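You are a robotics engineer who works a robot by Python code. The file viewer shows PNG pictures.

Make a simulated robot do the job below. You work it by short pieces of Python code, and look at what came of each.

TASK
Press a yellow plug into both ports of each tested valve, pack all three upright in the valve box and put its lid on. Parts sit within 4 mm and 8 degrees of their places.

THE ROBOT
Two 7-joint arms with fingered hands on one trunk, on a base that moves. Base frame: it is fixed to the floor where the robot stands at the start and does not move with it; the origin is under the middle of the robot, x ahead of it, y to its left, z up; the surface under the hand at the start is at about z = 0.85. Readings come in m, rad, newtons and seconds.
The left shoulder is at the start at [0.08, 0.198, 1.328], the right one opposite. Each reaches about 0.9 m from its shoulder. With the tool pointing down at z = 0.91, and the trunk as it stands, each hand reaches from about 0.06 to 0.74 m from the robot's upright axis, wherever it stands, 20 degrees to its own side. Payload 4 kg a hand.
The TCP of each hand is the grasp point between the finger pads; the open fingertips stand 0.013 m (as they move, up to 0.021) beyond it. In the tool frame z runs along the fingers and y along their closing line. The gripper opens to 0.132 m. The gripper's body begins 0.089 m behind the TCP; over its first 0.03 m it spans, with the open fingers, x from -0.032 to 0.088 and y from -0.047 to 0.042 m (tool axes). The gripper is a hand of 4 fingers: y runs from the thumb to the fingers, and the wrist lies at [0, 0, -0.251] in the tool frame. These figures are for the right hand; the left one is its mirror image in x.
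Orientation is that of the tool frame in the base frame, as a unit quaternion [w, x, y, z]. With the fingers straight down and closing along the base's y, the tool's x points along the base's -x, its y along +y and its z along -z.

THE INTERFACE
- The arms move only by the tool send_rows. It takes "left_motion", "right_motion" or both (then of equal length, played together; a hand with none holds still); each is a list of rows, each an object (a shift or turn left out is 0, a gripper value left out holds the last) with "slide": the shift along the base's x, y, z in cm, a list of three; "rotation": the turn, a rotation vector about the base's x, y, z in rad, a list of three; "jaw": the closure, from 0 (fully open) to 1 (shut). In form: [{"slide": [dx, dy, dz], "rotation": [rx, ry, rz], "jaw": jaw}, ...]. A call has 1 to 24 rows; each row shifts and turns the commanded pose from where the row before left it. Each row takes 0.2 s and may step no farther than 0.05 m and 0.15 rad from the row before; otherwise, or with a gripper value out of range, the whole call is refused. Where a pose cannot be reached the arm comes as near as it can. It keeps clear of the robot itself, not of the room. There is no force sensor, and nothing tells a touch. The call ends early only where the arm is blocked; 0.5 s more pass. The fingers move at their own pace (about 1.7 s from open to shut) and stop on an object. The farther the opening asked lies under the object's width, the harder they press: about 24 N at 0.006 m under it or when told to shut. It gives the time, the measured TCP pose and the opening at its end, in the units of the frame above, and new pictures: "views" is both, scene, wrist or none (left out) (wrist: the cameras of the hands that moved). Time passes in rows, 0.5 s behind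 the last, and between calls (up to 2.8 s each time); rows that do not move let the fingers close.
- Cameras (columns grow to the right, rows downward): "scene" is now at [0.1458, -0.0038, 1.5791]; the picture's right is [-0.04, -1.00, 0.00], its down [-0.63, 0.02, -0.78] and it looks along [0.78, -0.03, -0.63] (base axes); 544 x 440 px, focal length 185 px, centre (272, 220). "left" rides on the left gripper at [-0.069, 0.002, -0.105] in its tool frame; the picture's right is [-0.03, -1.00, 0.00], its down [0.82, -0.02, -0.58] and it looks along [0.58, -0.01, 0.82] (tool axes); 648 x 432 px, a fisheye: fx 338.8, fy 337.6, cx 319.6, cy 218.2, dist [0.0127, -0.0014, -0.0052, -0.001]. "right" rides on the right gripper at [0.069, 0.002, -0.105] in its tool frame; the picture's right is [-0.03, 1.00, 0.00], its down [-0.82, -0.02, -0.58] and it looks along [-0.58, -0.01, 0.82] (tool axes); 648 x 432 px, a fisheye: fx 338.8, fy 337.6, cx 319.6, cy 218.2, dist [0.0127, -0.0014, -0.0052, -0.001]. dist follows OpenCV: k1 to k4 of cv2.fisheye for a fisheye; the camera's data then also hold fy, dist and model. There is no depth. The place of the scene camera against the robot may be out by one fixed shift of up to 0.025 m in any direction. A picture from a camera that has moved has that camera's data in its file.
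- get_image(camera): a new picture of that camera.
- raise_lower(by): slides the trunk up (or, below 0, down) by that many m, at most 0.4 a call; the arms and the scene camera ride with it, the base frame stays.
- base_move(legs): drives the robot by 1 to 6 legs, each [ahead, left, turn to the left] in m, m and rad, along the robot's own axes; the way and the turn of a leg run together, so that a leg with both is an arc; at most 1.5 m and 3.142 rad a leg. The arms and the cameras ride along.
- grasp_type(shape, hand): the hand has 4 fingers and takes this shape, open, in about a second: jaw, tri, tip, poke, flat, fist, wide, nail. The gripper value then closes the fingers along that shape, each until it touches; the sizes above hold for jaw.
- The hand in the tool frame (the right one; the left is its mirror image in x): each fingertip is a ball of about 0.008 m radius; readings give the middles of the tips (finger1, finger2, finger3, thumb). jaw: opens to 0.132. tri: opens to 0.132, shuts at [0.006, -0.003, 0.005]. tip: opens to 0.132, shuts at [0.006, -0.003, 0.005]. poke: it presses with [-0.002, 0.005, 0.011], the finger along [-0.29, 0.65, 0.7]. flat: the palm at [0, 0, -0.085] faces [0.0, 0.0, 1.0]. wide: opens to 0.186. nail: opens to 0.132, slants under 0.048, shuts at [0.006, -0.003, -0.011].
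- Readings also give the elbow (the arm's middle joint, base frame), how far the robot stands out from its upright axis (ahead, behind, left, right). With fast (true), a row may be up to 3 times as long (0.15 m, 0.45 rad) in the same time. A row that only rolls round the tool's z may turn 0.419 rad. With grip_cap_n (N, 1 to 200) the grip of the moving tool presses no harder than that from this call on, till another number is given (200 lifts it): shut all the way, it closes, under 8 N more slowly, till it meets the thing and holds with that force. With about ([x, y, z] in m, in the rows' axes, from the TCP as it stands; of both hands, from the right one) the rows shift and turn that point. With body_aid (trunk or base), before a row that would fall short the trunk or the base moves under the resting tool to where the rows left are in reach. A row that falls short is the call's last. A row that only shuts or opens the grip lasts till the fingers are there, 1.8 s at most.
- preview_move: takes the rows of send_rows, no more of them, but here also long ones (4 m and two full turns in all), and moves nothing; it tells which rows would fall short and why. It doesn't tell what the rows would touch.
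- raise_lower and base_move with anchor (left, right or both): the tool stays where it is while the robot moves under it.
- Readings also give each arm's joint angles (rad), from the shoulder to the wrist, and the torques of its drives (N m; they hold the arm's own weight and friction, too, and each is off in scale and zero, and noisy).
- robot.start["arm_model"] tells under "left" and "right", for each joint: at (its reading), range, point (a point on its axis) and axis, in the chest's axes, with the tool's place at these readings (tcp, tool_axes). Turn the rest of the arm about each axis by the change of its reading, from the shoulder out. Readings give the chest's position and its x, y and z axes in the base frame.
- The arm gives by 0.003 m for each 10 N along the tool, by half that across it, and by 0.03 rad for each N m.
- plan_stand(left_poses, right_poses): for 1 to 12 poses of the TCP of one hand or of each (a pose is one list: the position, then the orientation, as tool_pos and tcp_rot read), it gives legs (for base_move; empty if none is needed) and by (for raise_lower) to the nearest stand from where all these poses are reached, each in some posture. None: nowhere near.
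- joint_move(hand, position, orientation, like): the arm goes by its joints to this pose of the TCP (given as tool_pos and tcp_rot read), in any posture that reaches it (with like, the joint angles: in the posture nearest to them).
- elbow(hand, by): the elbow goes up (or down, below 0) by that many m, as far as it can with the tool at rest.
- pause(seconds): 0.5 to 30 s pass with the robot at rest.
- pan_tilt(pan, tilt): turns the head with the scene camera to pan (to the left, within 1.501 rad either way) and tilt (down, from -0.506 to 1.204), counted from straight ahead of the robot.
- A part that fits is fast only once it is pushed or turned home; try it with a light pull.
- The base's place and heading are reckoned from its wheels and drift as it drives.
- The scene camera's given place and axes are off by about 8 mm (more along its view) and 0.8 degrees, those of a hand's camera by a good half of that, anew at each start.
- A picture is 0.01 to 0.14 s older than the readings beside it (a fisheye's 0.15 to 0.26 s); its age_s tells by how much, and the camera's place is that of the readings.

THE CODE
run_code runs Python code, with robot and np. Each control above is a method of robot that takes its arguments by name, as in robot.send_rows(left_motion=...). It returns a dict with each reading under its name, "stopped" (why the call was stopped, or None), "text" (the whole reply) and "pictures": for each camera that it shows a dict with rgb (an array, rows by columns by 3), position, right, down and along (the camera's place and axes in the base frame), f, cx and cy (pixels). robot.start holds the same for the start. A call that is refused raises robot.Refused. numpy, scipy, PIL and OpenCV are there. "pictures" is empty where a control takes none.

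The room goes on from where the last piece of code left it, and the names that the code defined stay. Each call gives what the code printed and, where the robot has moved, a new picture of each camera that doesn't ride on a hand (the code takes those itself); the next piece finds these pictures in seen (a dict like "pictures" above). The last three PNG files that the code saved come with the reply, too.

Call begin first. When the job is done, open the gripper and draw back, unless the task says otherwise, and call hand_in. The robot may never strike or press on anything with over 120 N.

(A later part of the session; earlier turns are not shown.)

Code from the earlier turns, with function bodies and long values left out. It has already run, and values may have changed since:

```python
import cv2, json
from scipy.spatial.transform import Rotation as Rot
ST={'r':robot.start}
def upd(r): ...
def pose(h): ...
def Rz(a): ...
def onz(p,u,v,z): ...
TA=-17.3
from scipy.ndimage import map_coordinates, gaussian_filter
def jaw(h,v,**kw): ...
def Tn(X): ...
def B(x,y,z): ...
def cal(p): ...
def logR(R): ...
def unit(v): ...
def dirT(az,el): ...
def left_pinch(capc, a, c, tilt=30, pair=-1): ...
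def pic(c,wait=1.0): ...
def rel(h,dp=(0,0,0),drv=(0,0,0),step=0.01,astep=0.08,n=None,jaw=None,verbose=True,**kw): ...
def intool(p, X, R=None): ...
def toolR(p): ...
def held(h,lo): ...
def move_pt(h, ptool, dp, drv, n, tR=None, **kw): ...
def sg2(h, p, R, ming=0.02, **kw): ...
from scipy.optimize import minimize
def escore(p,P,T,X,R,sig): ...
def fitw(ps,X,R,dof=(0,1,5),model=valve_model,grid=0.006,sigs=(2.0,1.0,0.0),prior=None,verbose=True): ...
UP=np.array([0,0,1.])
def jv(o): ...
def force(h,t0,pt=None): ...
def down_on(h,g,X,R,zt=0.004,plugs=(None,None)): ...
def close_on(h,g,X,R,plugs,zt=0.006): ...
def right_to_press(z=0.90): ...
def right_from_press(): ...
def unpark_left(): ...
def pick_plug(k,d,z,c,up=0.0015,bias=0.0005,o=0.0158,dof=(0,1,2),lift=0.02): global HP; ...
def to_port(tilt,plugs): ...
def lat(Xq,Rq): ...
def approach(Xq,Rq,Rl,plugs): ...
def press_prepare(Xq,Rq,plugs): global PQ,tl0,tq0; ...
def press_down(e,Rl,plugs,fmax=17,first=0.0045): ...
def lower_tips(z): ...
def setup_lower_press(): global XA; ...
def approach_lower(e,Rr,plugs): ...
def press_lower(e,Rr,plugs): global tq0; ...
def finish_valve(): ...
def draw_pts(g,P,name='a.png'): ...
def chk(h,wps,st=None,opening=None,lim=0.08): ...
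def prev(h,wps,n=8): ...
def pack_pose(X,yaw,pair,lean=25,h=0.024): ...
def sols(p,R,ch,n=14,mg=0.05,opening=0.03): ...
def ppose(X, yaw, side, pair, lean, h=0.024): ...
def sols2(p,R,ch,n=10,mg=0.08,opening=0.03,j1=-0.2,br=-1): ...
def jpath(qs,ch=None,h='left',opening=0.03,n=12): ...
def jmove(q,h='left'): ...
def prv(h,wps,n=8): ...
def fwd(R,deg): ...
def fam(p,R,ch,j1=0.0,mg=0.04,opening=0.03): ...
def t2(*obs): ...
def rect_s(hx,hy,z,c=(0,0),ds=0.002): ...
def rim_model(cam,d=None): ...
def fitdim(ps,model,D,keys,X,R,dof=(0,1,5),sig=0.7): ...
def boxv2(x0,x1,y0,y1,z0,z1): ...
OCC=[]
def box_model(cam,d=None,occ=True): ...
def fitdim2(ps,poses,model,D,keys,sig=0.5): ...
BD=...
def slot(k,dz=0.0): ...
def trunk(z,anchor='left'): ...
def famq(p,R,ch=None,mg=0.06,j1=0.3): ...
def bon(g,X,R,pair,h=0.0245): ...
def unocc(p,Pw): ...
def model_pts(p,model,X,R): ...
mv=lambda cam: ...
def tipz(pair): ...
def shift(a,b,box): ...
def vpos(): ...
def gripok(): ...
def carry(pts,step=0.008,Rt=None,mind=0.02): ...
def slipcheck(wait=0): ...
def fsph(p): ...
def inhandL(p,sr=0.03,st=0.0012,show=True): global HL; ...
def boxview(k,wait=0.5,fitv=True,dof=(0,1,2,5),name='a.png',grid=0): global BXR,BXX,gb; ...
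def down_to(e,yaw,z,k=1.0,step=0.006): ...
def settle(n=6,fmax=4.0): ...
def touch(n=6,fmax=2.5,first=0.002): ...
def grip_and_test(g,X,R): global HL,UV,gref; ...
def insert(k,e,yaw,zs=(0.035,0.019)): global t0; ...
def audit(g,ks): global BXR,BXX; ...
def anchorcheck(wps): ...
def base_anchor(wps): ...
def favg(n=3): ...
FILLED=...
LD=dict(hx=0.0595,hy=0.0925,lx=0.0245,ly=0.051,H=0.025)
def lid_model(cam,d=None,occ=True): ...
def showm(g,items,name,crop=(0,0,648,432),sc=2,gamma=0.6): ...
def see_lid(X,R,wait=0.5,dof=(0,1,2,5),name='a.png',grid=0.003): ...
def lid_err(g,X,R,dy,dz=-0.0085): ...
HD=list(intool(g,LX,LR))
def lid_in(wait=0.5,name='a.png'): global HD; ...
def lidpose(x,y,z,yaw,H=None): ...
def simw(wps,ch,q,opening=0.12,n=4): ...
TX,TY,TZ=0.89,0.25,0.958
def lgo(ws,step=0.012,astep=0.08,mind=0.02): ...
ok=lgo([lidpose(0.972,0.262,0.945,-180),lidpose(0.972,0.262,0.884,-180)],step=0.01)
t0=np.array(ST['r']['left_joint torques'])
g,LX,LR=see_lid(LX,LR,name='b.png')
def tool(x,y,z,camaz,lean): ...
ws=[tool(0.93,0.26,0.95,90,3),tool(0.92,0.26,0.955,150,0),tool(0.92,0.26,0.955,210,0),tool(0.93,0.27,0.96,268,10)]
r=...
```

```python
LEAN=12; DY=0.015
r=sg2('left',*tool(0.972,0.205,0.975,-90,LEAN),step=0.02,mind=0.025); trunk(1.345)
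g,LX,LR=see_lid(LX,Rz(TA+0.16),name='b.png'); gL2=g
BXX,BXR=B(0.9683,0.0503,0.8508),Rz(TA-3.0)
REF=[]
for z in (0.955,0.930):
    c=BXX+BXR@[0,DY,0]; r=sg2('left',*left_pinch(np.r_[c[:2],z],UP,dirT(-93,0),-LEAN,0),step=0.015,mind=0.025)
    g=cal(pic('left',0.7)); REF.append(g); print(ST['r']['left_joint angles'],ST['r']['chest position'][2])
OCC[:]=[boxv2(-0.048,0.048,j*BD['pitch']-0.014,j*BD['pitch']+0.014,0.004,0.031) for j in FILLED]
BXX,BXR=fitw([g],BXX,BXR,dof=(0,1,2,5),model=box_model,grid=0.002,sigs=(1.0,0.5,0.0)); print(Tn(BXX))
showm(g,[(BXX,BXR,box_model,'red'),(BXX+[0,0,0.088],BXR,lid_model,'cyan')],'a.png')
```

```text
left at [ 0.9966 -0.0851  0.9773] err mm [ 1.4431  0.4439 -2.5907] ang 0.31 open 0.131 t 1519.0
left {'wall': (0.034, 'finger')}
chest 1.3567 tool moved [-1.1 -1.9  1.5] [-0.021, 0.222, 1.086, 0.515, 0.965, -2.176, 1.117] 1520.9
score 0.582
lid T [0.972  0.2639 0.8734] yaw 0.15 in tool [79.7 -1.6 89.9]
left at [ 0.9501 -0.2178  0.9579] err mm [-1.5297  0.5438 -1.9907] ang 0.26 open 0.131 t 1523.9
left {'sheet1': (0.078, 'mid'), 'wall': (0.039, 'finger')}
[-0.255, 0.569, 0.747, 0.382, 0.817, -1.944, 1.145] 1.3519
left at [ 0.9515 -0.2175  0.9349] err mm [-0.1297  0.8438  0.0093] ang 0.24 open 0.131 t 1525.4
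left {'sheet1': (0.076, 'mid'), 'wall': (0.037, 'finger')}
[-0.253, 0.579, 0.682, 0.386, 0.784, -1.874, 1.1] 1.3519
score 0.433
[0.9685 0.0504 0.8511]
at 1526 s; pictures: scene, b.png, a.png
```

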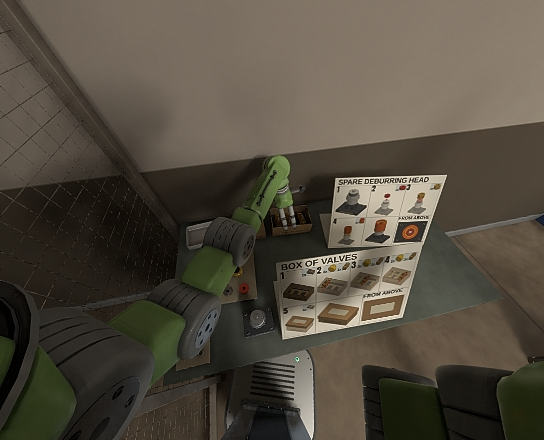

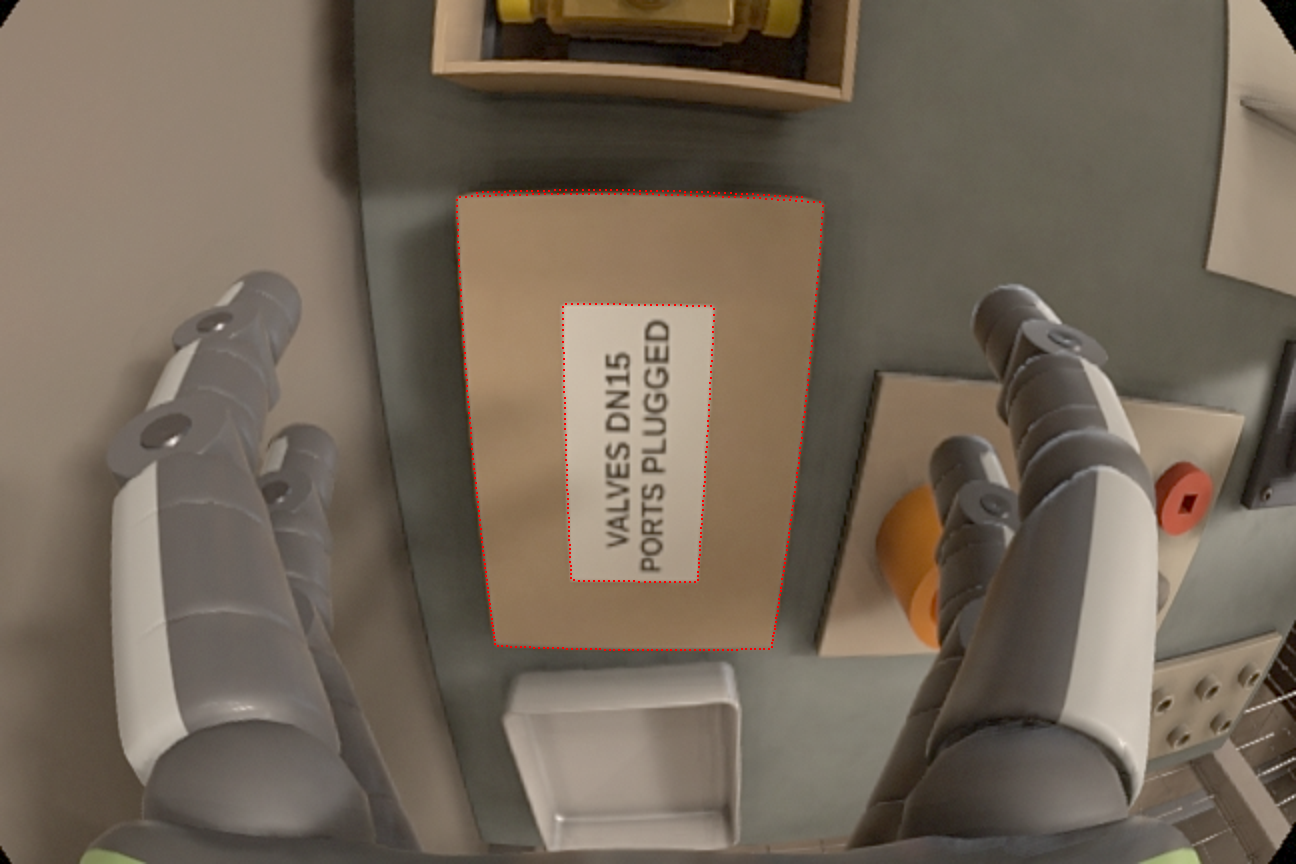

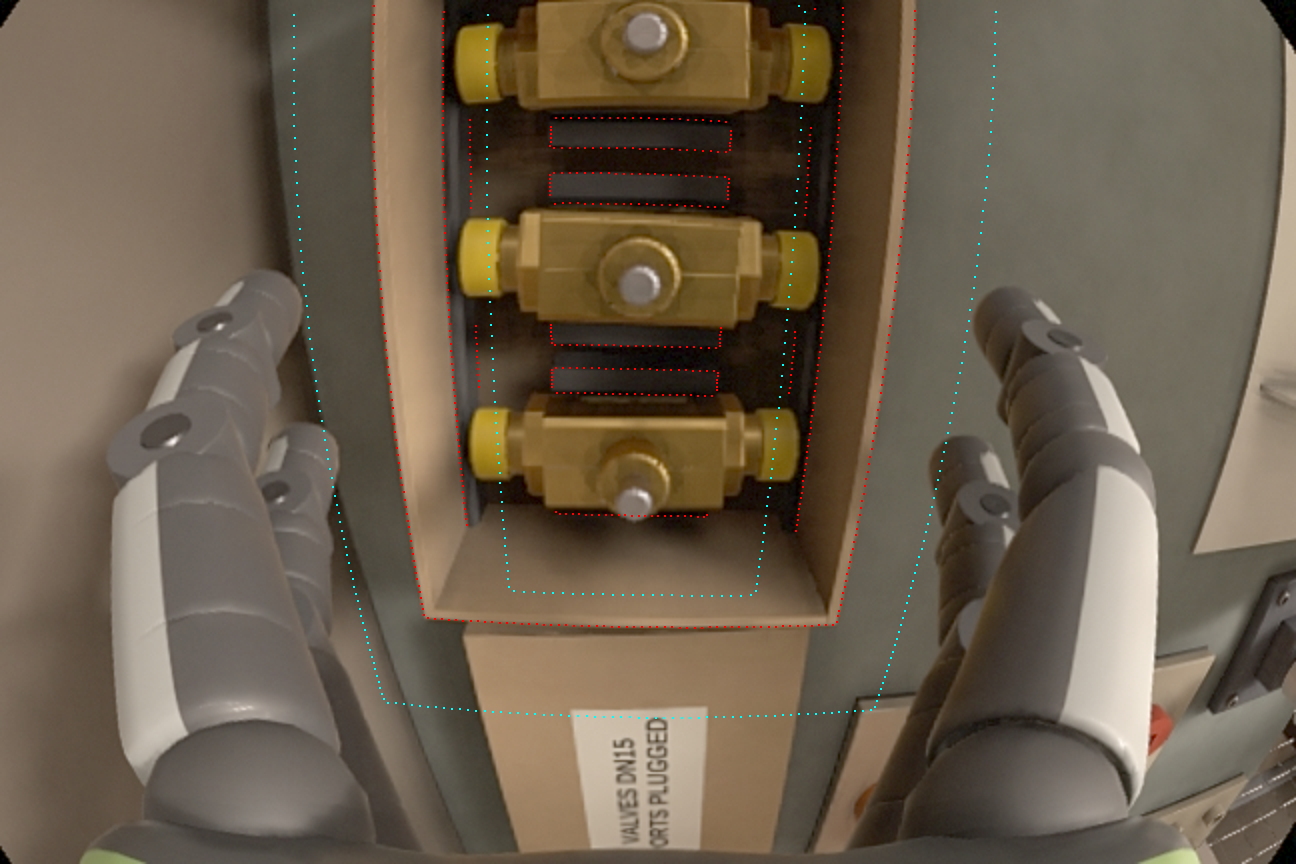

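```python
gR=REF[1]; BXr,BRr=BXX.copy(),BXR.copy()
def bg_extract(g,rois):
    a=cv2.GaussianBlur(np.sqrt(g['rgb'].astype(np.float32).mean(2)+4)*12,(0,0),0.8); gx=cv2.Sobel(a,cv2.CV_32F,1,0)/8; gy=cv2.Sobel(a,cv2.CV_32F,0,1)/8; m=np.hypot(gx,gy)
    E=cv2.Canny((gx*8).astype(np.int16),(gy*8).astype(np.int16),18,30,L2gradient=True)>0; P=[];T=[]
    for poly,z in rois:
        M=np.zeros(E.shape,np.uint8); cv2.fillPoly(M,[(np.array(poly)/2).astype(np.int32)],1)
        for v,u in zip(*np.nonzero(E&(M>0))):
            n=np.array([gx[v,u],gy[v,u]])/m[v,u]; s=[map_coordinates(m,[[v+k*n[1]],[u+k*n[0]]],order=1)[0] for k in (-1,0,1)]; o=np.clip(0.5*(s[0]-s[2])/(s[0]-2*s[1]+s[2]-1e-9),-0.7,0.7)
            uu,vv=u+o*n[0],v+o*n[1]; X=onz(g,uu,vv,z); X2=onz(g,uu-n[1],vv+n[0],z); P.append(BRr.T@(X-BXr)); T.append(BRr.T@unit(X2-X))
    return np.array(P),np.array(T)
rois=[([(262,4),(280,4),(300,255),(283,255)],0.849),([(405,730),(425,730),(475,845),(452,845)],0.849),
      ([(1270,60),(1292,60),(1292,200),(1210,540),(1290,530),(1290,555),(1183,566),(1255,280)],0.851),
      ([(845,730),(815,848),(835,848),(860,735)],0.856),([(1170,640),(1225,640),(1190,740),(1172,740)],0.856),
      ([(1240,570),(1292,562),(1292,700),(1200,725)],0.86),([(1190,790),(1250,765),(1230,815),(1190,835)],0.856)]
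BGP,BGT=bg_extract(gR,rois); print(len(BGP))
def bg_model(cam,d=None): return BGP,BGT,[]
def bg_fit(g,st=0.0008,sr=0.0025,w=0.0006):
    c=np.array(g['position']); P,T=model_pts(g,bg_model,BXr,BRr)
    def ap(x): Rr=Rot.from_rotvec(x[3:]*sr).as_matrix(); return c+Rr@(BXr-c)+x[:3]*st,Rr@BRr
    x=np.zeros(6)
    for sig in (1.0,0.0):
        s=minimize(lambda x:-escore(g,P,T,*ap(x),sig)+w*x@x,x,method='Nelder-Mead',options=dict(initial_simplex=np.vstack([x,x+0.5*np.eye(6)]),xatol=0.01,fatol=1e-6,maxfev=1500)); x=s.x
    return (*ap(x),-s.fun)
for g in REF[::-1]:
    X,R,sc=bg_fit(g); Xb,Rb=fitw([g],BXX,BXR,dof=(0,1,2,5),model=box_model,grid=0,sigs=(0.5,0.0),verbose=False); top=np.array([0,0,0.058])
    print(round(sc,3),'bg vs FK',(BRr.T@(X+R@top-BXr-BRr@top)*1000).round(2),'| box fit vs FK',(BRr.T@(Xb+Rb@top-BXr-BRr@top)*1000).round(2),'yaw',np.degrees(logR(R@BRr.T)).round(2),np.degrees(logR(Rb@BRr.T)).round(2))
showm(gR,[(BXr,BRr,bg_model,'red')],'a.png')
d_,X_,R_=fitdim([gL2],lid_model,LD,('hy','lx','ly'),LX,LR,dof=(0,1,2,3,4,5),sig=0.0); print({k:round(float(v)*1000,2) for k,v in d_.items()},Tn(X_))
```

```text
1555
0.544 bg vs FK [-0.05 -0.    0.09] | box fit vs FK [-0.  0. -0.] yaw [-0.01 -0.   -0.  ] [0.   0.   0.01]
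0.509 bg vs FK [-0.61  1.13 -0.14] | box fit vs FK [-0.6   1.58 -0.56] yaw [ 0.11  0.03 -0.05] [ 0.    0.   -0.03]
score 0.59
{'hx': 59.67, 'hy': 91.74, 'lx': 25.2, 'ly': 54.99, 'H': 25.87} [0.972  0.2634 0.8738]
at 1526 s; pictures: a.png
```

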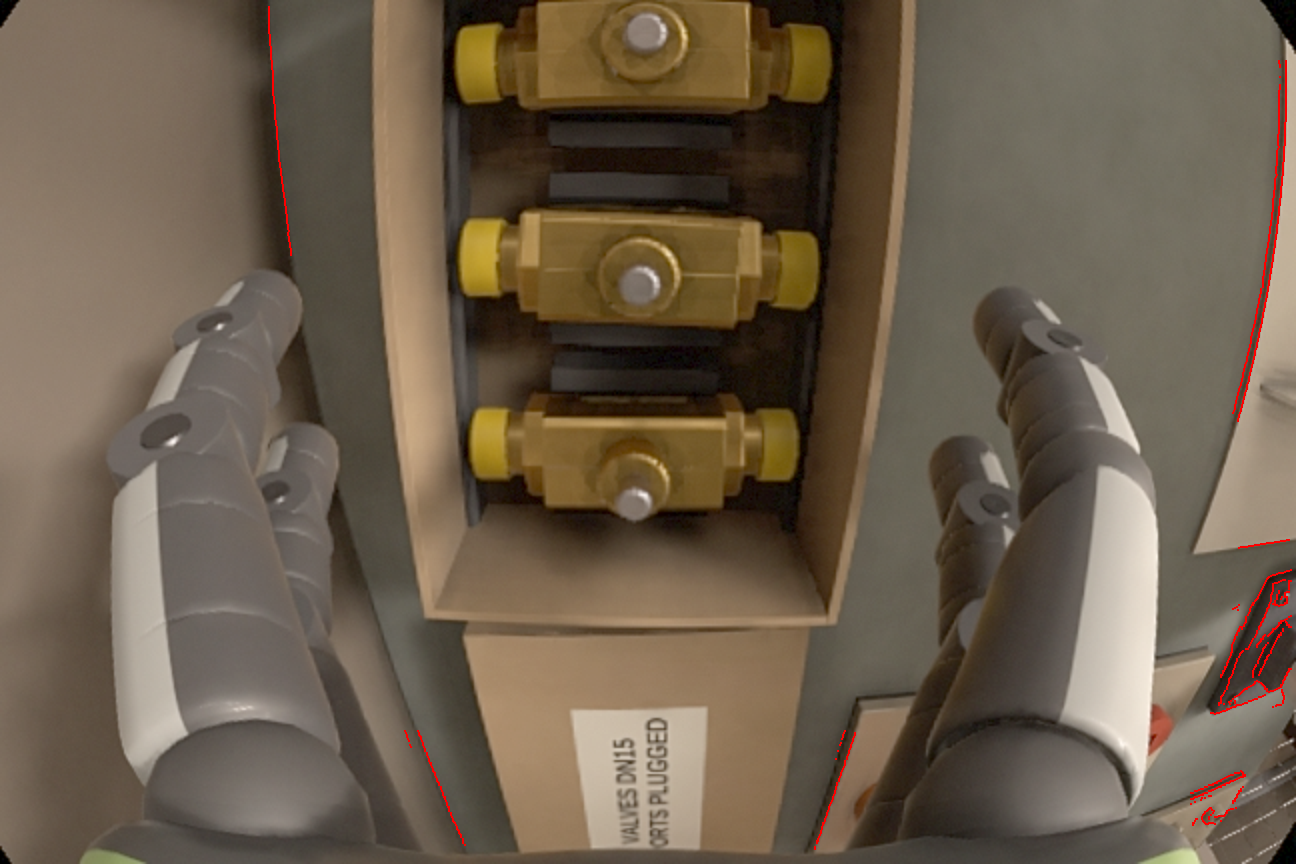

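```python
LD.update(d_)
rel('left',[0,0,0.025],step=0.01)
r=sg2('left',*left_pinch(LX+LR@[0,DY,0.075],UP,dirT(-90+0.15,0),-LEAN,0),step=0.02,mind=0.02)
r=sg2('left',*left_pinch(LX+LR@[0,DY,0.025],UP,dirT(-90+0.15,0),-LEAN,0),step=0.012,mind=0.015)
g,LX,LR=see_lid(LX,LR); d,dy=lid_err(g,LX,LR,DY,-0.0095); p_,R_=pose('left'); chk('left',[(p_+d,R_)],opening=0.132); print(ST['r']['left_joint angles'])
```

```text
left T [0.971  0.0677 0.96  ] moved-cmd mm [ 2.4 -0.1 -0.1] open 0.131 t 1527.1
left at [ 1.0166 -0.0149  0.9546] err mm [-0.1166 -0.0274  1.3313] ang 0.44 open 0.131 t 1529.7
left {'orange': (0.04, 'finger'), 'wall': (0.036, 'finger')}
left at [ 1.0164 -0.0177  0.9033] err mm [-0.3166 -2.8274  0.0313] ang 0.36 open 0.131 t 1531.1
left {'orange': (0.022, 'finger'), 'wall': (0.035, 'finger')}
score 0.579
lid T [0.9729 0.2636 0.8736] yaw 0.12 in tool [-7.4  0.1 30.6]
target-tip mm (T) [  0.2   2.5 -33.1] yaw err -0.03 closing tilt 0.39
[0.973 0.28  0.87 ] [ 0.12  0.14  0.92  0.59  0.84 -1.96  0.83] 2e-05 {'orange': (0.022, 'finger'), 'wall': (0.033, 'finger'), 'table': (0.075, 'palm')}
[0.115, 0.112, 1.021, 0.59, 0.899, -2.061, 0.901]
at 1532 s; pictures: scene, a.png
```

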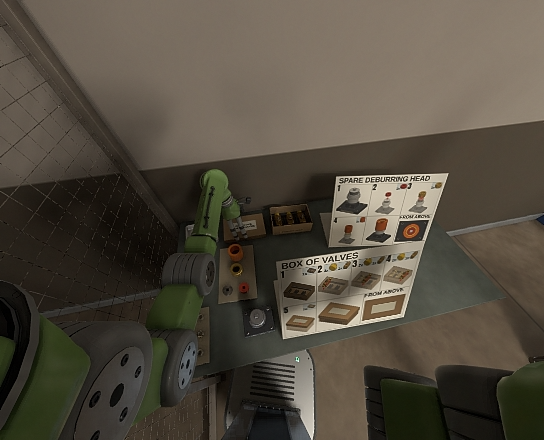

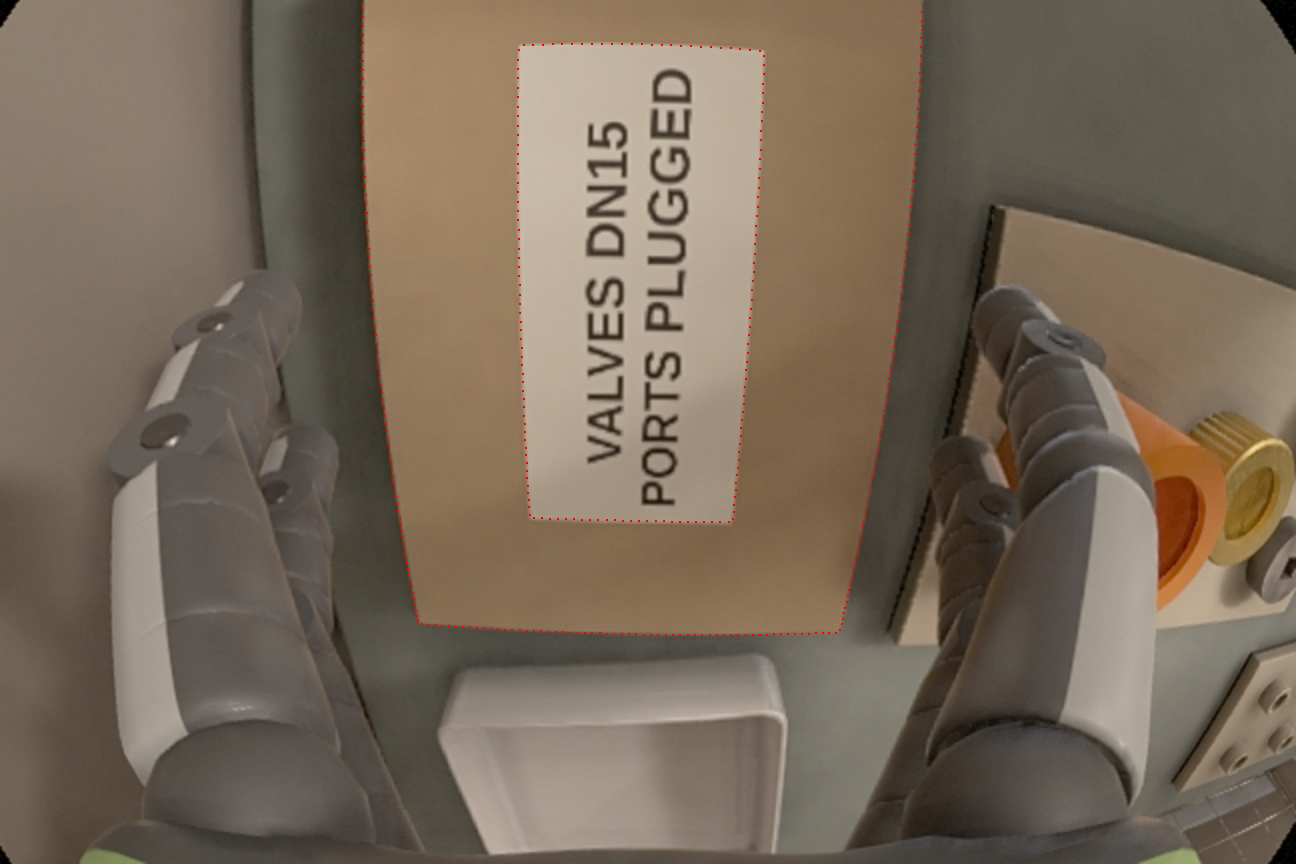

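```python
tilt=np.arcsin(toolR(g)[2,1]); ax=np.cross(toolR(g)[:,1],UP)
move_pt('left',[0,0,0.005],d+[0,0,0.012],np.array([0,0,dy])-unit(ax)*tilt,4); g,LX,LR=see_lid(LX,LR); d,dy=lid_err(g,LX,LR,DY,-0.0095)
t0=np.array(ST['r']['left_joint torques'])
if abs((Rz(-TA)@d)[0])<0.003:
    move_pt('left',[0,0,0.005],d,[0,0,dy],5); print(force('left',t0)); g,LX,LR=see_lid(LX,LR); d,dy=lid_err(g,LX,LR,DY,-0.0095)
    if np.linalg.norm(d)<0.003:
        jaw('left',1.0,grip_cap_n=200); g,LX,LR=see_lid(LX,LR,name='b.png'); HD=list(intool(g,LX,LR))
        rel('left',[0,0,0.012],step=0.003); lid_in();
```

```text
score 0.582
lid T [0.9725 0.2631 0.8738] yaw 0.12 in tool [-15.1   0.3  10.6]
target-tip mm (T) [  0.3  -0.9 -11.8] yaw err -0.02 closing tilt -0.43
[-0.  -0.4 -0.2]
score 0.574
lid T [0.9719 0.2639 0.8736] yaw 0.08 in tool [-16.8   0.2  -1.1]
target-tip mm (T) [ 0.3 -0.1  0. ] yaw err 0.03 closing tilt -0.27
left jaw 1.0 open 0.1143 [[-0.0174, 0.0634, 0.0056], [0.0178, 0.0635, 0.0061], [0.0176, -0.0641, 0.0055], [-0.0182, -0.0637, 0.0064]]
score 0.534
lid T [0.9712 0.264  0.8737] yaw 0.08 in tool [-16.7  -0.4  -1.1]
left T [0.9729 0.2811 0.8805] moved-cmd mm [ 1.  -0.3 -0.3] open 0.114 t 1538.1
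lid in hand [-16.7  -0.4  -1. ] T [0.9717 0.2653 0.8853] up [-0.003 -0.003  1.   ] yaw 0.23 open 0.114
at 1539 s; pictures: scene, b.png, a.png
```

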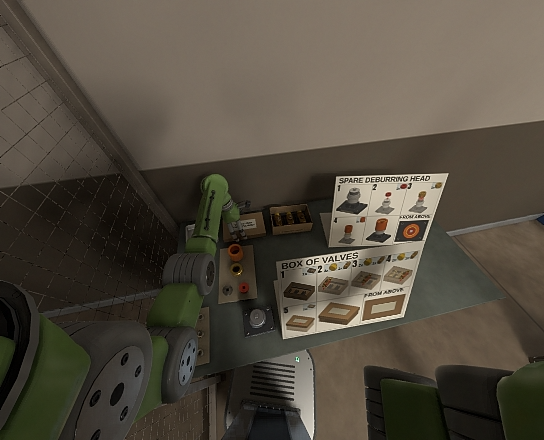

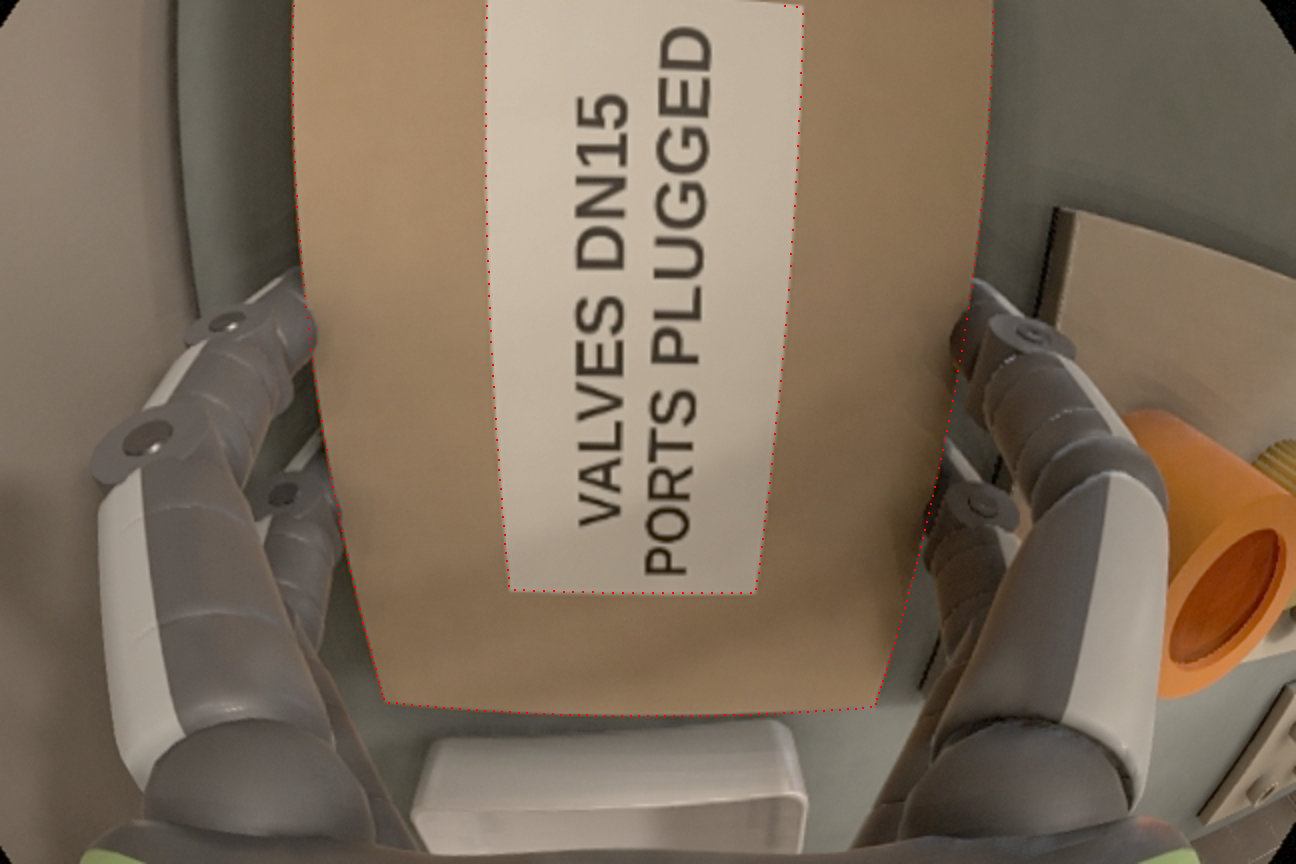

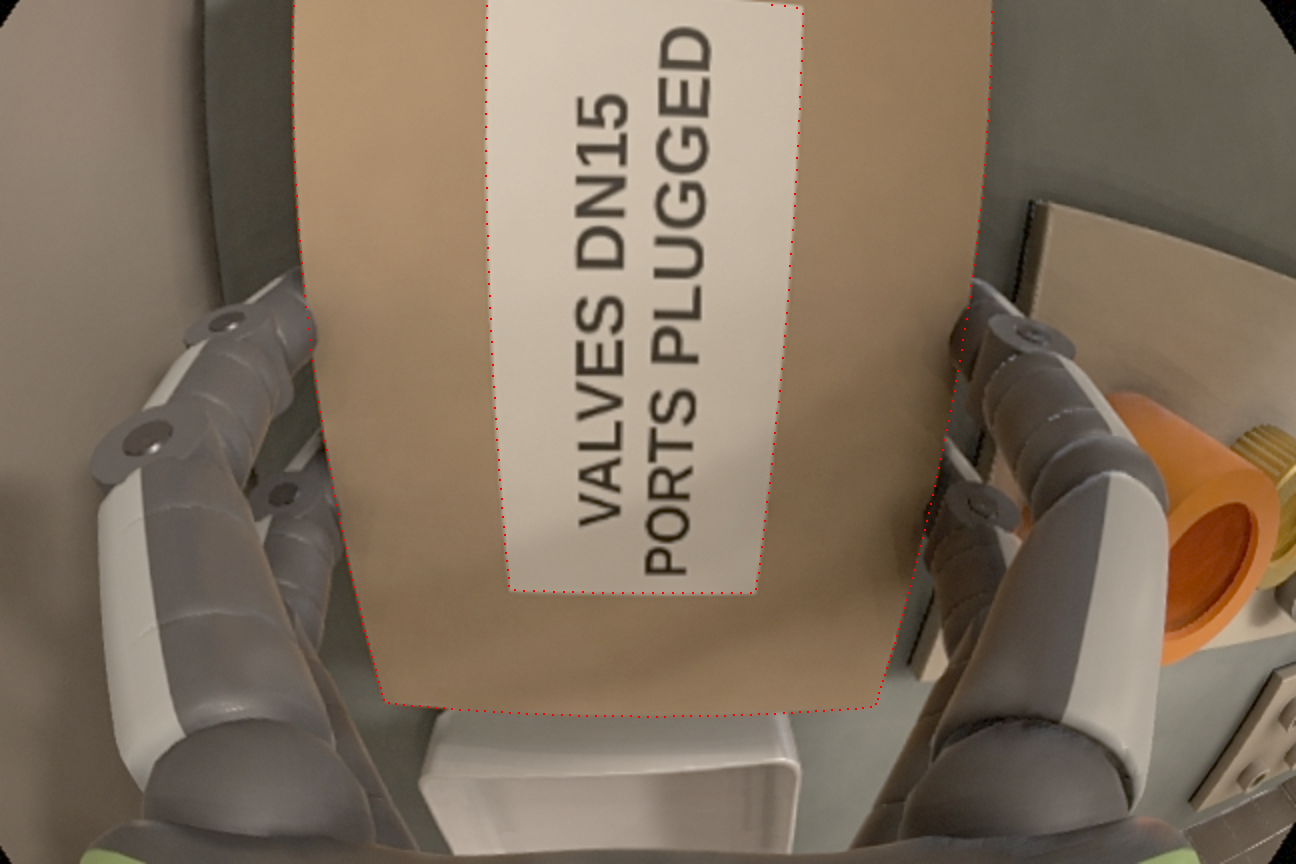

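```python
bT=Tn(BXr); byaw=np.degrees(np.arctan2(BRr[1,0],BRr[0,0]))-TA; print(bT,byaw)
def lidview(wait=0.6,name='a.png'):
    g,X,R=lid_in(wait,name=None); Xb,Rb,sc=bg_fit(g)
    e=Rb.T@(X+R@[0,0,-LD['H']]-Xb)-[0,0,BD['H']]; rv=logR(Rb.T@R); ef=BRr.T@(X+R@[0,0,-LD['H']]-BXr)-[0,0,BD['H']]
    print('  skirt-rim mm',(e*1000).round(2),'(FK',(ef*1000).round(1),') rot deg',np.degrees(rv).round(2),'score',round(sc,3))
    if name: showm(g,[(X,R,lid_model,'cyan'),(Xb,Rb,bg_model,'red')],name)
    return e,rv
ok=lgo([lidpose(0.972,0.262,0.953,0),lidpose(bT[0],bT[1],0.953,byaw),lidpose(bT[0],bT[1],0.940,byaw)],step=0.012)
e,rv=lidview()
```

```text
[0.9685 0.0504 0.8511] -2.8794170562201025
left at [ 1.0171 -0.0155  0.9496] err mm [0.5501 1.2569 1.0896] ang 0.33 open 0.114 t 1540.3
left {'orange': (0.044, 'finger'), 'wall': (0.043, 'finger')}
left at [ 0.9498 -0.2202  0.9472] err mm [-2.3592 -1.8609 -1.3104] ang 0.44 open 0.114 t 1544.4
left {'sheet1': (0.076, 'mid'), 'wall': (0.047, 'finger')}
left at [ 0.9527 -0.2175  0.935 ] err mm [ 0.5408  0.8391 -0.5104] ang 0.23 open 0.114 t 1545.2
left {'sheet1': (0.076, 'mid'), 'wall': (0.044, 'finger')}
[-0.251, 0.592, 0.73, 0.325, 0.789, -1.881, 1.101] 1.3411
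lid in hand [-16.5  -0.5  -1. ] T [0.9684 0.0507 0.939 ] up [-0.001 -0.003  1.   ] yaw -2.81 open 0.114
  skirt-rim mm [ 1.04 -0.26  4.38] (FK [-0.   0.3  4.1] ) rot deg [ 0.17 -0.13  0.11] score 0.528
at 1546 s; pictures: scene, a.png
```

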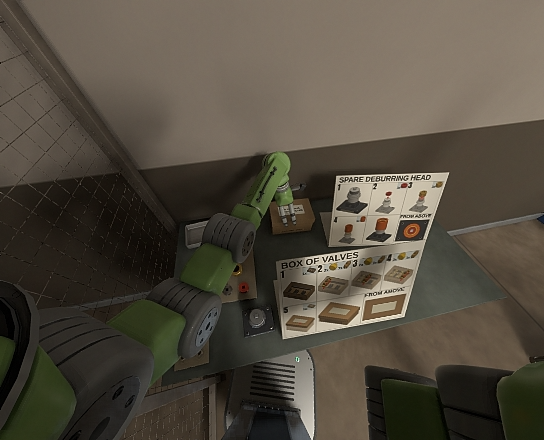

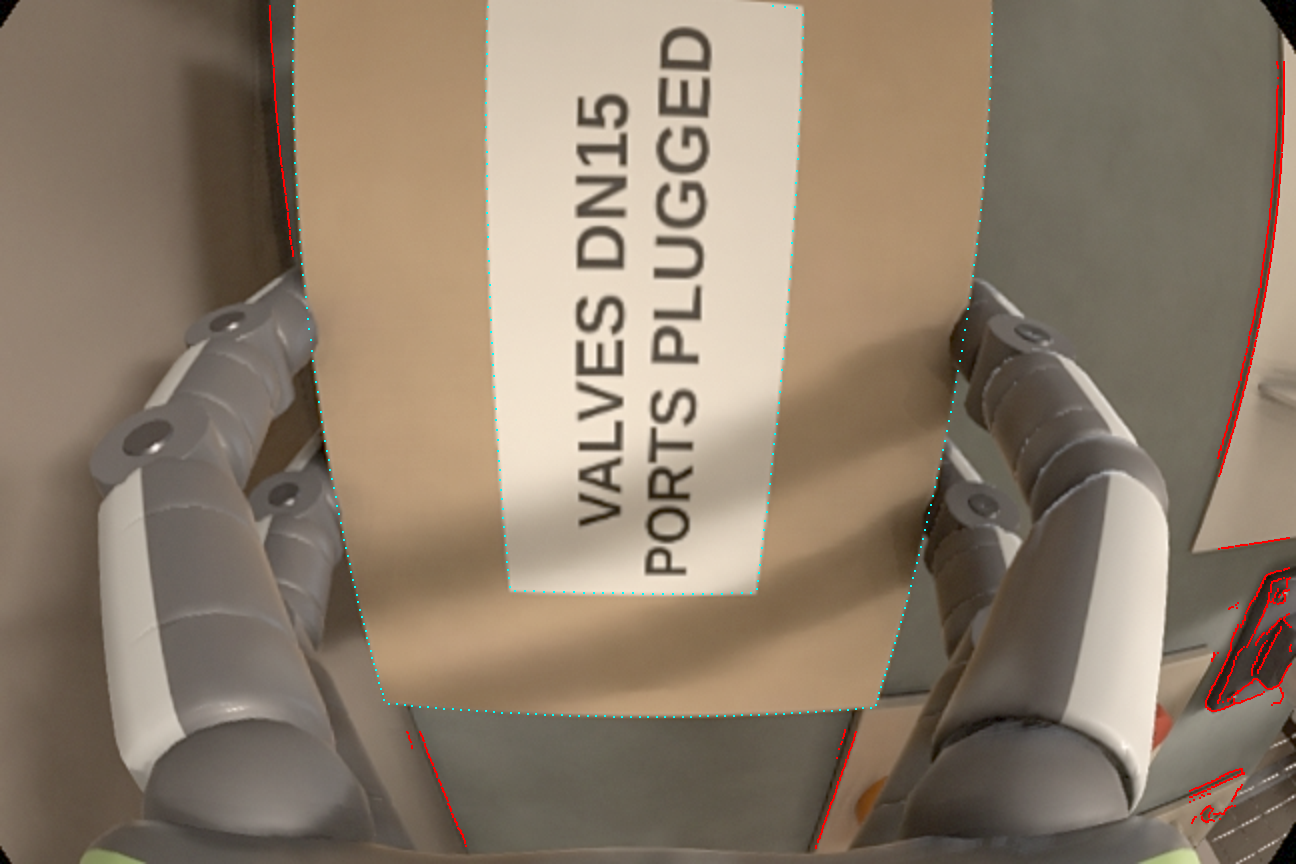

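```python
def lidmove(e,rv,z,k=0.85,kr=0.7,off=(0,0),n=None):
    dp=BRr@np.array([(off[0]-e[0])*k,(off[1]-e[1])*k,z-e[2]]); n=n or max(2,int(np.ceil(np.linalg.norm(dp)/0.0015)))
    return move_pt('left',HD[0]+HD[1]@[0,0,-LD['H']],dp,-BRr@rv*kr,n)
lidmove(e,rv,0.002); e,rv=lidview()
for i in range(4):
    if np.abs(e[:2]).max()<0.00045 and abs(np.degrees(rv[2]))<0.2: break
    lidmove(e,rv,0.0018,k=0.7,kr=0.5); e,rv=lidview()
t0=np.array(ST['r']['left_joint torques'])
```

```text
lid in hand [-16.5  -0.5  -1. ] T [0.9678 0.0507 0.9377] up [-0.001 -0.004  1.   ] yaw -2.8 open 0.114
  skirt-rim mm [ 0.34 -0.1   2.6 ] (FK [-0.6  0.4  2.9] ) rot deg [ 0.19 -0.14  0.08] score 0.534
at 1547 s; pictures: scene, a.png
```

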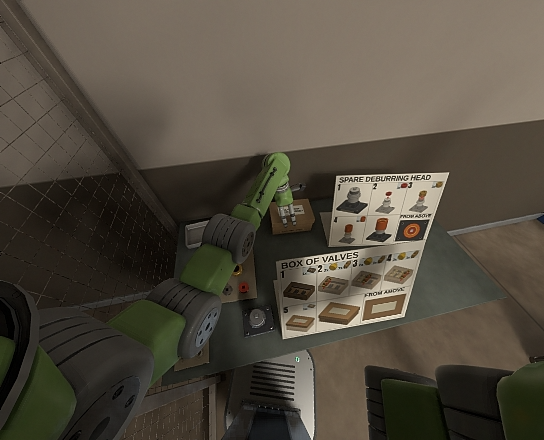

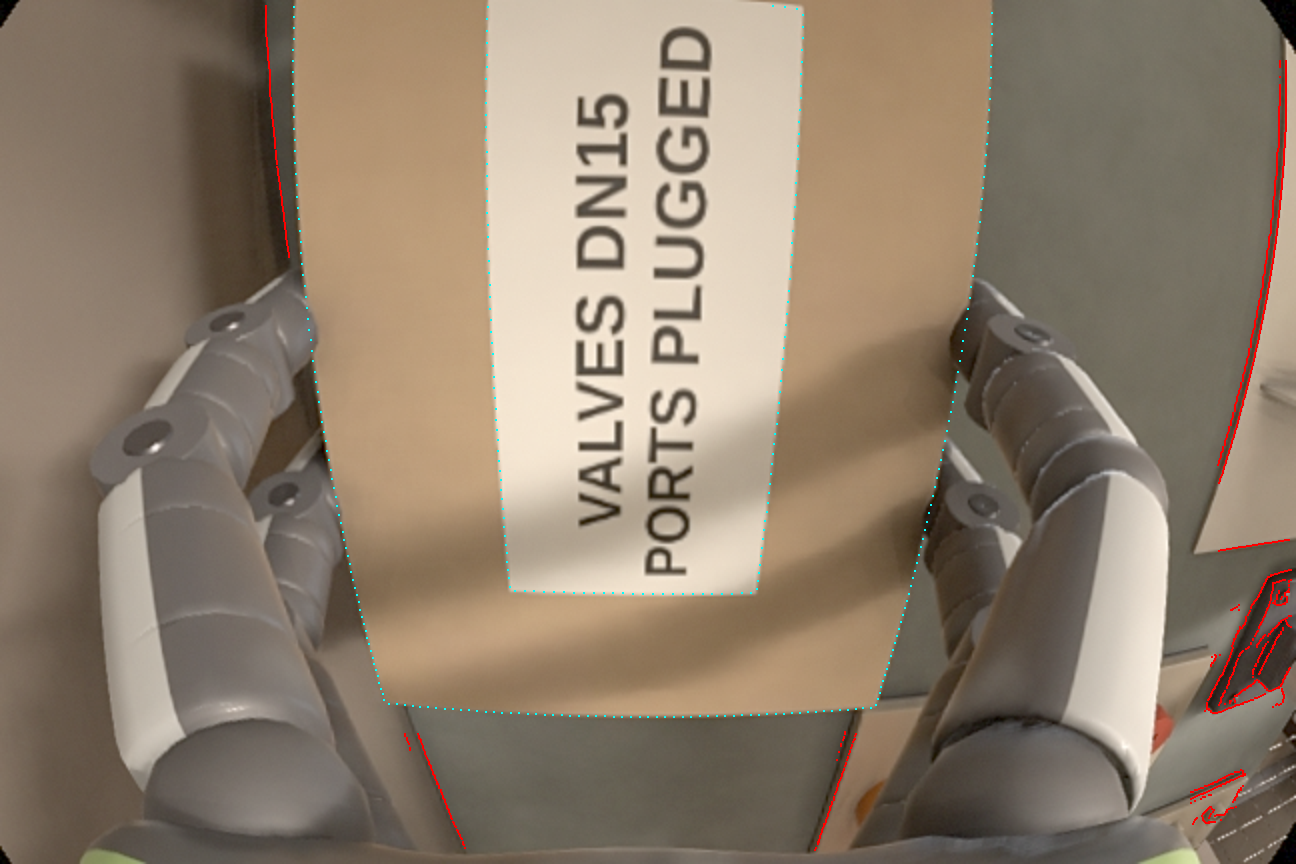

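```python
for i in range(4):
    rel('left',BRr@np.array([-e[0]*0.5,-e[1]*0.5,-0.002]),n=2,verbose=False); F1=force('left',t0); e,rv=lidview(); F=(F1+force('left',t0))/2; print('  F',F)
    if F[2]>3.5: break
```

```text
lid in hand [-16.5  -0.5  -1. ] T [0.9694 0.0511 0.9359] up [-0.002 -0.002  1.   ] yaw -2.88 open 0.114
  skirt-rim mm [ 0.66 -0.04  1.03] (FK [1.  0.8 1. ] ) rot deg [ 0.1  -0.07  0.06] score 0.529
  F [-0.15  0.1  -0.15]
lid in hand [-16.5  -0.5  -1. ] T [0.9689 0.0505 0.9335] up [-0.001 -0.003  1.   ] yaw -2.85 open 0.114
  skirt-rim mm [ 0.71  0.15 -1.07] (FK [ 0.5  0.2 -1.3] ) rot deg [ 0.12 -0.07  0.09] score 0.526
  F [-0.45  0.4   0.15]
lid in hand [-16.6  -0.5  -0.9] T [0.9672 0.0504 0.9311] up [-0.001 -0.003  1.   ] yaw -2.87 open 0.114
  skirt-rim mm [-0.35 -0.29 -3.19] (FK [-1.2  0.  -3.8] ) rot deg [ 0.15 -0.1   0.08] score 0.524
  F [ 0.    0.2  -0.25]
lid in hand [-16.5  -0.5  -1. ] T [0.9704 0.0502 0.9306] up [-0.001 -0.005  1.   ] yaw -2.87 open 0.114
  skirt-rim mm [ 1.04 -0.75 -5.22] (FK [ 1.9 -0.  -4.3] ) rot deg [ 0.16 -0.03  0.09] score 0.508
  F [-0.55  0.25  0.1 ]
at 1552 s; pictures: scene, a.png
```

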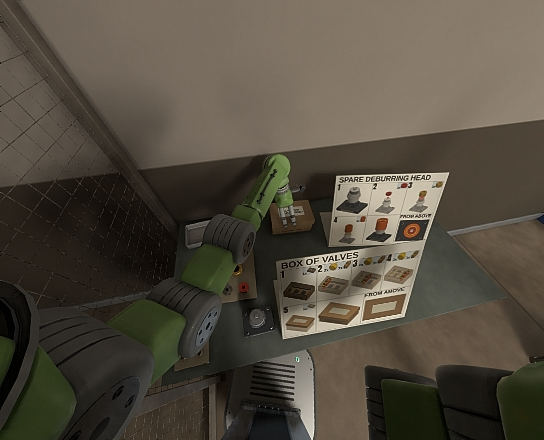

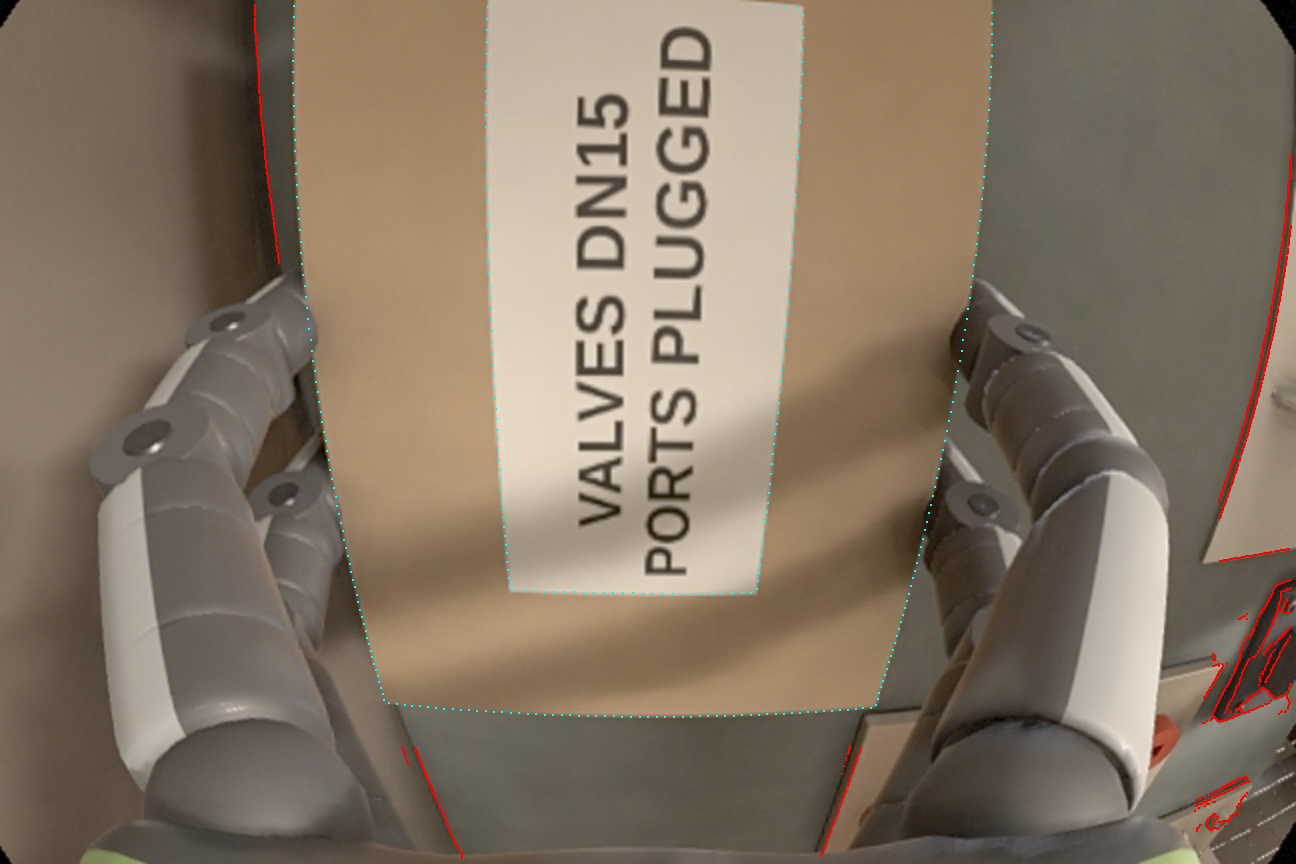

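```python
for i in range(9):
    rel('left',BRr@np.array([-np.clip(e[0]*0.35,-0.0004,0.0004),-np.clip(e[1]*0.35,-0.0004,0.0004),-0.003 if e[2]>-0.019 else -0.002]),n=3,verbose=False); F1=force('left',t0); e,rv=lidview(); F=(F1+force('left',t0))/2; print('  F',F)
    if F[2]>5 or np.abs(F[:2]).max()>5: break
print(ST['r']['left_joint angles'])
```

```text
lid in hand [-16.6  -0.5  -1. ] T [0.9675 0.0509 0.9273] up [ 0.    -0.003  1.   ] yaw -2.77 open 0.114
  skirt-rim mm [-0.24 -0.38 -8.02] (FK [-1.   0.5 -7.5] ) rot deg [ 0.14 -0.08  0.09] score 0.516
  F [-0.35  0.2  -0.1 ]
lid in hand [-16.6  -0.5  -1. ] T [0.9674 0.0496 0.9242] up [-0.001 -0.003  1.   ] yaw -2.89 open 0.114
  skirt-rim mm [  0.06  -0.27 -10.83] (FK [ -1.   -0.8 -10.7] ) rot deg [ 0.2  -0.13  0.03] score 0.513
  F [-0.15  0.3  -0.1 ]
lid in hand [-16.5  -0.5  -0.9] T [0.9676 0.0494 0.9203] up [-0.001 -0.003  1.   ] yaw -2.89 open 0.1141
  skirt-rim mm [  0.24  -0.42 -14.35] (FK [ -0.8  -1.  -14.6] ) rot deg [ 0.15 -0.12  0.03] score 0.513
  F [-0.3   0.25  0.1 ]
lid in hand [-16.5  -0.5  -0.9] T [0.9692 0.0519 0.917 ] up [-0.002 -0.003  1.   ] yaw -2.84 open 0.1141
  skirt-rim mm [  0.56   0.51 -17.66] (FK [  0.7   1.5 -17.9] ) rot deg [ 0.09 -0.05  0.11] score 0.503
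  F [-0.1   0.25 -0.1 ]
lid in hand [-16.5  -0.5  -0.9] T [0.9673 0.0516 0.9152] up [-0.    -0.004  1.   ] yaw -2.93 open 0.1141
  skirt-rim mm [ -0.54   0.22 -20.78] (FK [ -1.2   1.2 -19.7] ) rot deg [ 0.11 -0.09  0.08] score 0.505
  F [-0.45  0.15  0.1 ]
lid in hand [-16.5  -0.5  -0.9] T [0.9679 0.0506 0.9114] up [-0.002 -0.     1.   ] yaw -2.83 open 0.1141
  skirt-rim mm [  0.21   0.92 -22.31] (FK [ -0.5   0.1 -23.5] ) rot deg [ 0.12 -0.09  0.09] score 0.5
  F [ 0.   -0.25 -0.2 ]
lid in hand [-16.1  -0.8  -1.2] T [0.9682 0.0515 0.9119] up [0.    0.004 1.   ] yaw -2.98 open 0.1132
  skirt-rim mm [  0.02   0.85 -23.23] (FK [ -0.3   1.  -23. ] ) rot deg [-0.24  0.06  0.03] score 0.503
  F [-0.25  2.    3.65]
lid in hand [-16.5  -0.9  -1.3] T [0.9695 0.0509 0.9102] up [0.002 0.002 1.   ] yaw -2.91 open 0.1132
  skirt-rim mm [  0.35   0.23 -24.22] (FK [  1.    0.5 -24.7] ) rot deg [-0.16  0.12  0.05] score 0.495
  F [-0.55  0.35  3.85]
lid in hand [-16.4  -0.8  -1.4] T [0.968  0.0505 0.9102] up [0.002 0.001 1.   ] yaw -2.91 open 0.1129
  skirt-rim mm [  0.02  -0.07 -24.8 ] (FK [ -0.5  -0.  -24.6] ) rot deg [-0.16  0.07  0.02] score 0.499
  F [0.6  0.8  6.95]
[-0.253, 0.607, 0.646, 0.33, 0.749, -1.792, 1.047]
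at 1565 s; pictures: scene, a.png
```

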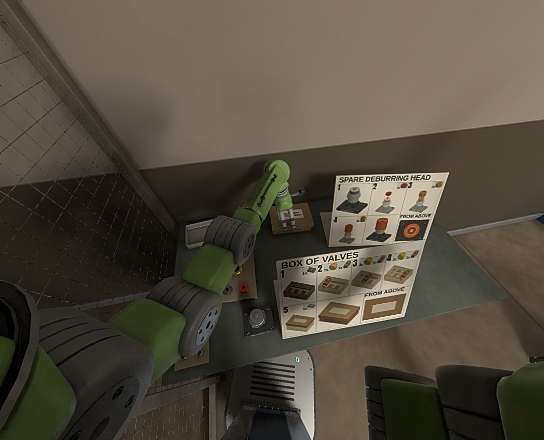

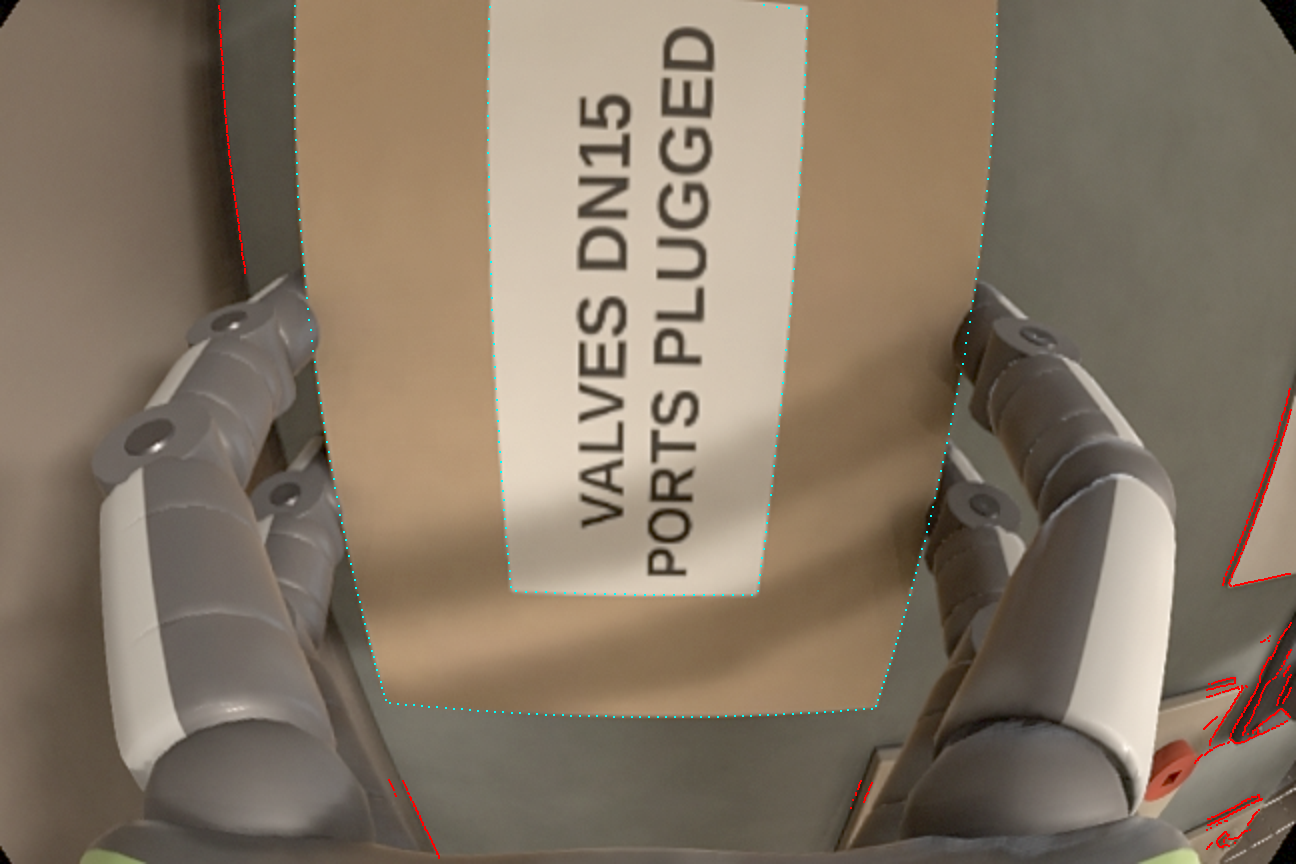

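```python
for i in range(5):
    rel('left',[0,0,-0.002],n=3,verbose=False); F1=force('left',t0); e,rv=lidview(); F=(F1+force('left',t0))/2; print('  F',F)
    if F[2]>18: break
```

```text
lid in hand [-16.5  -0.8  -1.5] T [0.968  0.0502 0.9108] up [0.001 0.001 1.   ] yaw -2.89 open 0.1129
  skirt-rim mm [ -0.04  -0.27 -24.35] (FK [ -0.5  -0.3 -24.1] ) rot deg [-0.14  0.05  0.05] score 0.495
  F [0.35 0.9  9.65]
lid in hand [-16.5  -0.8  -1.7] T [0.9678 0.0494 0.9097] up [-0.     0.002  1.   ] yaw -2.9 open 0.1129
  skirt-rim mm [ -0.12  -0.56 -24.47] (FK [ -0.7  -1.2 -25.1] ) rot deg [-0.13  0.02  0.04] score 0.495
  F [ 0.1   1.1  12.65]
lid in hand [-16.5  -0.8  -1.7] T [0.9679 0.0495 0.9096] up [0.    0.003 1.   ] yaw -2.93 open 0.1129
  skirt-rim mm [ -0.01  -0.33 -24.56] (FK [ -0.5  -1.1 -25.3] ) rot deg [-0.15  0.04  0.02] score 0.494
  F [-1.4   0.15 14.85]
lid in hand [-16.5  -0.8  -1.9] T [0.9685 0.0495 0.9109] up [0.003 0.003 1.   ] yaw -3.0 open 0.1129
  skirt-rim mm [  0.55  -1.   -24.76] (FK [  0.1  -1.1 -24. ] ) rot deg [-0.2   0.07  0.  ] score 0.494
  F [-1.75  2.4  18.55]
at 1571 s; pictures: scene, a.png
```

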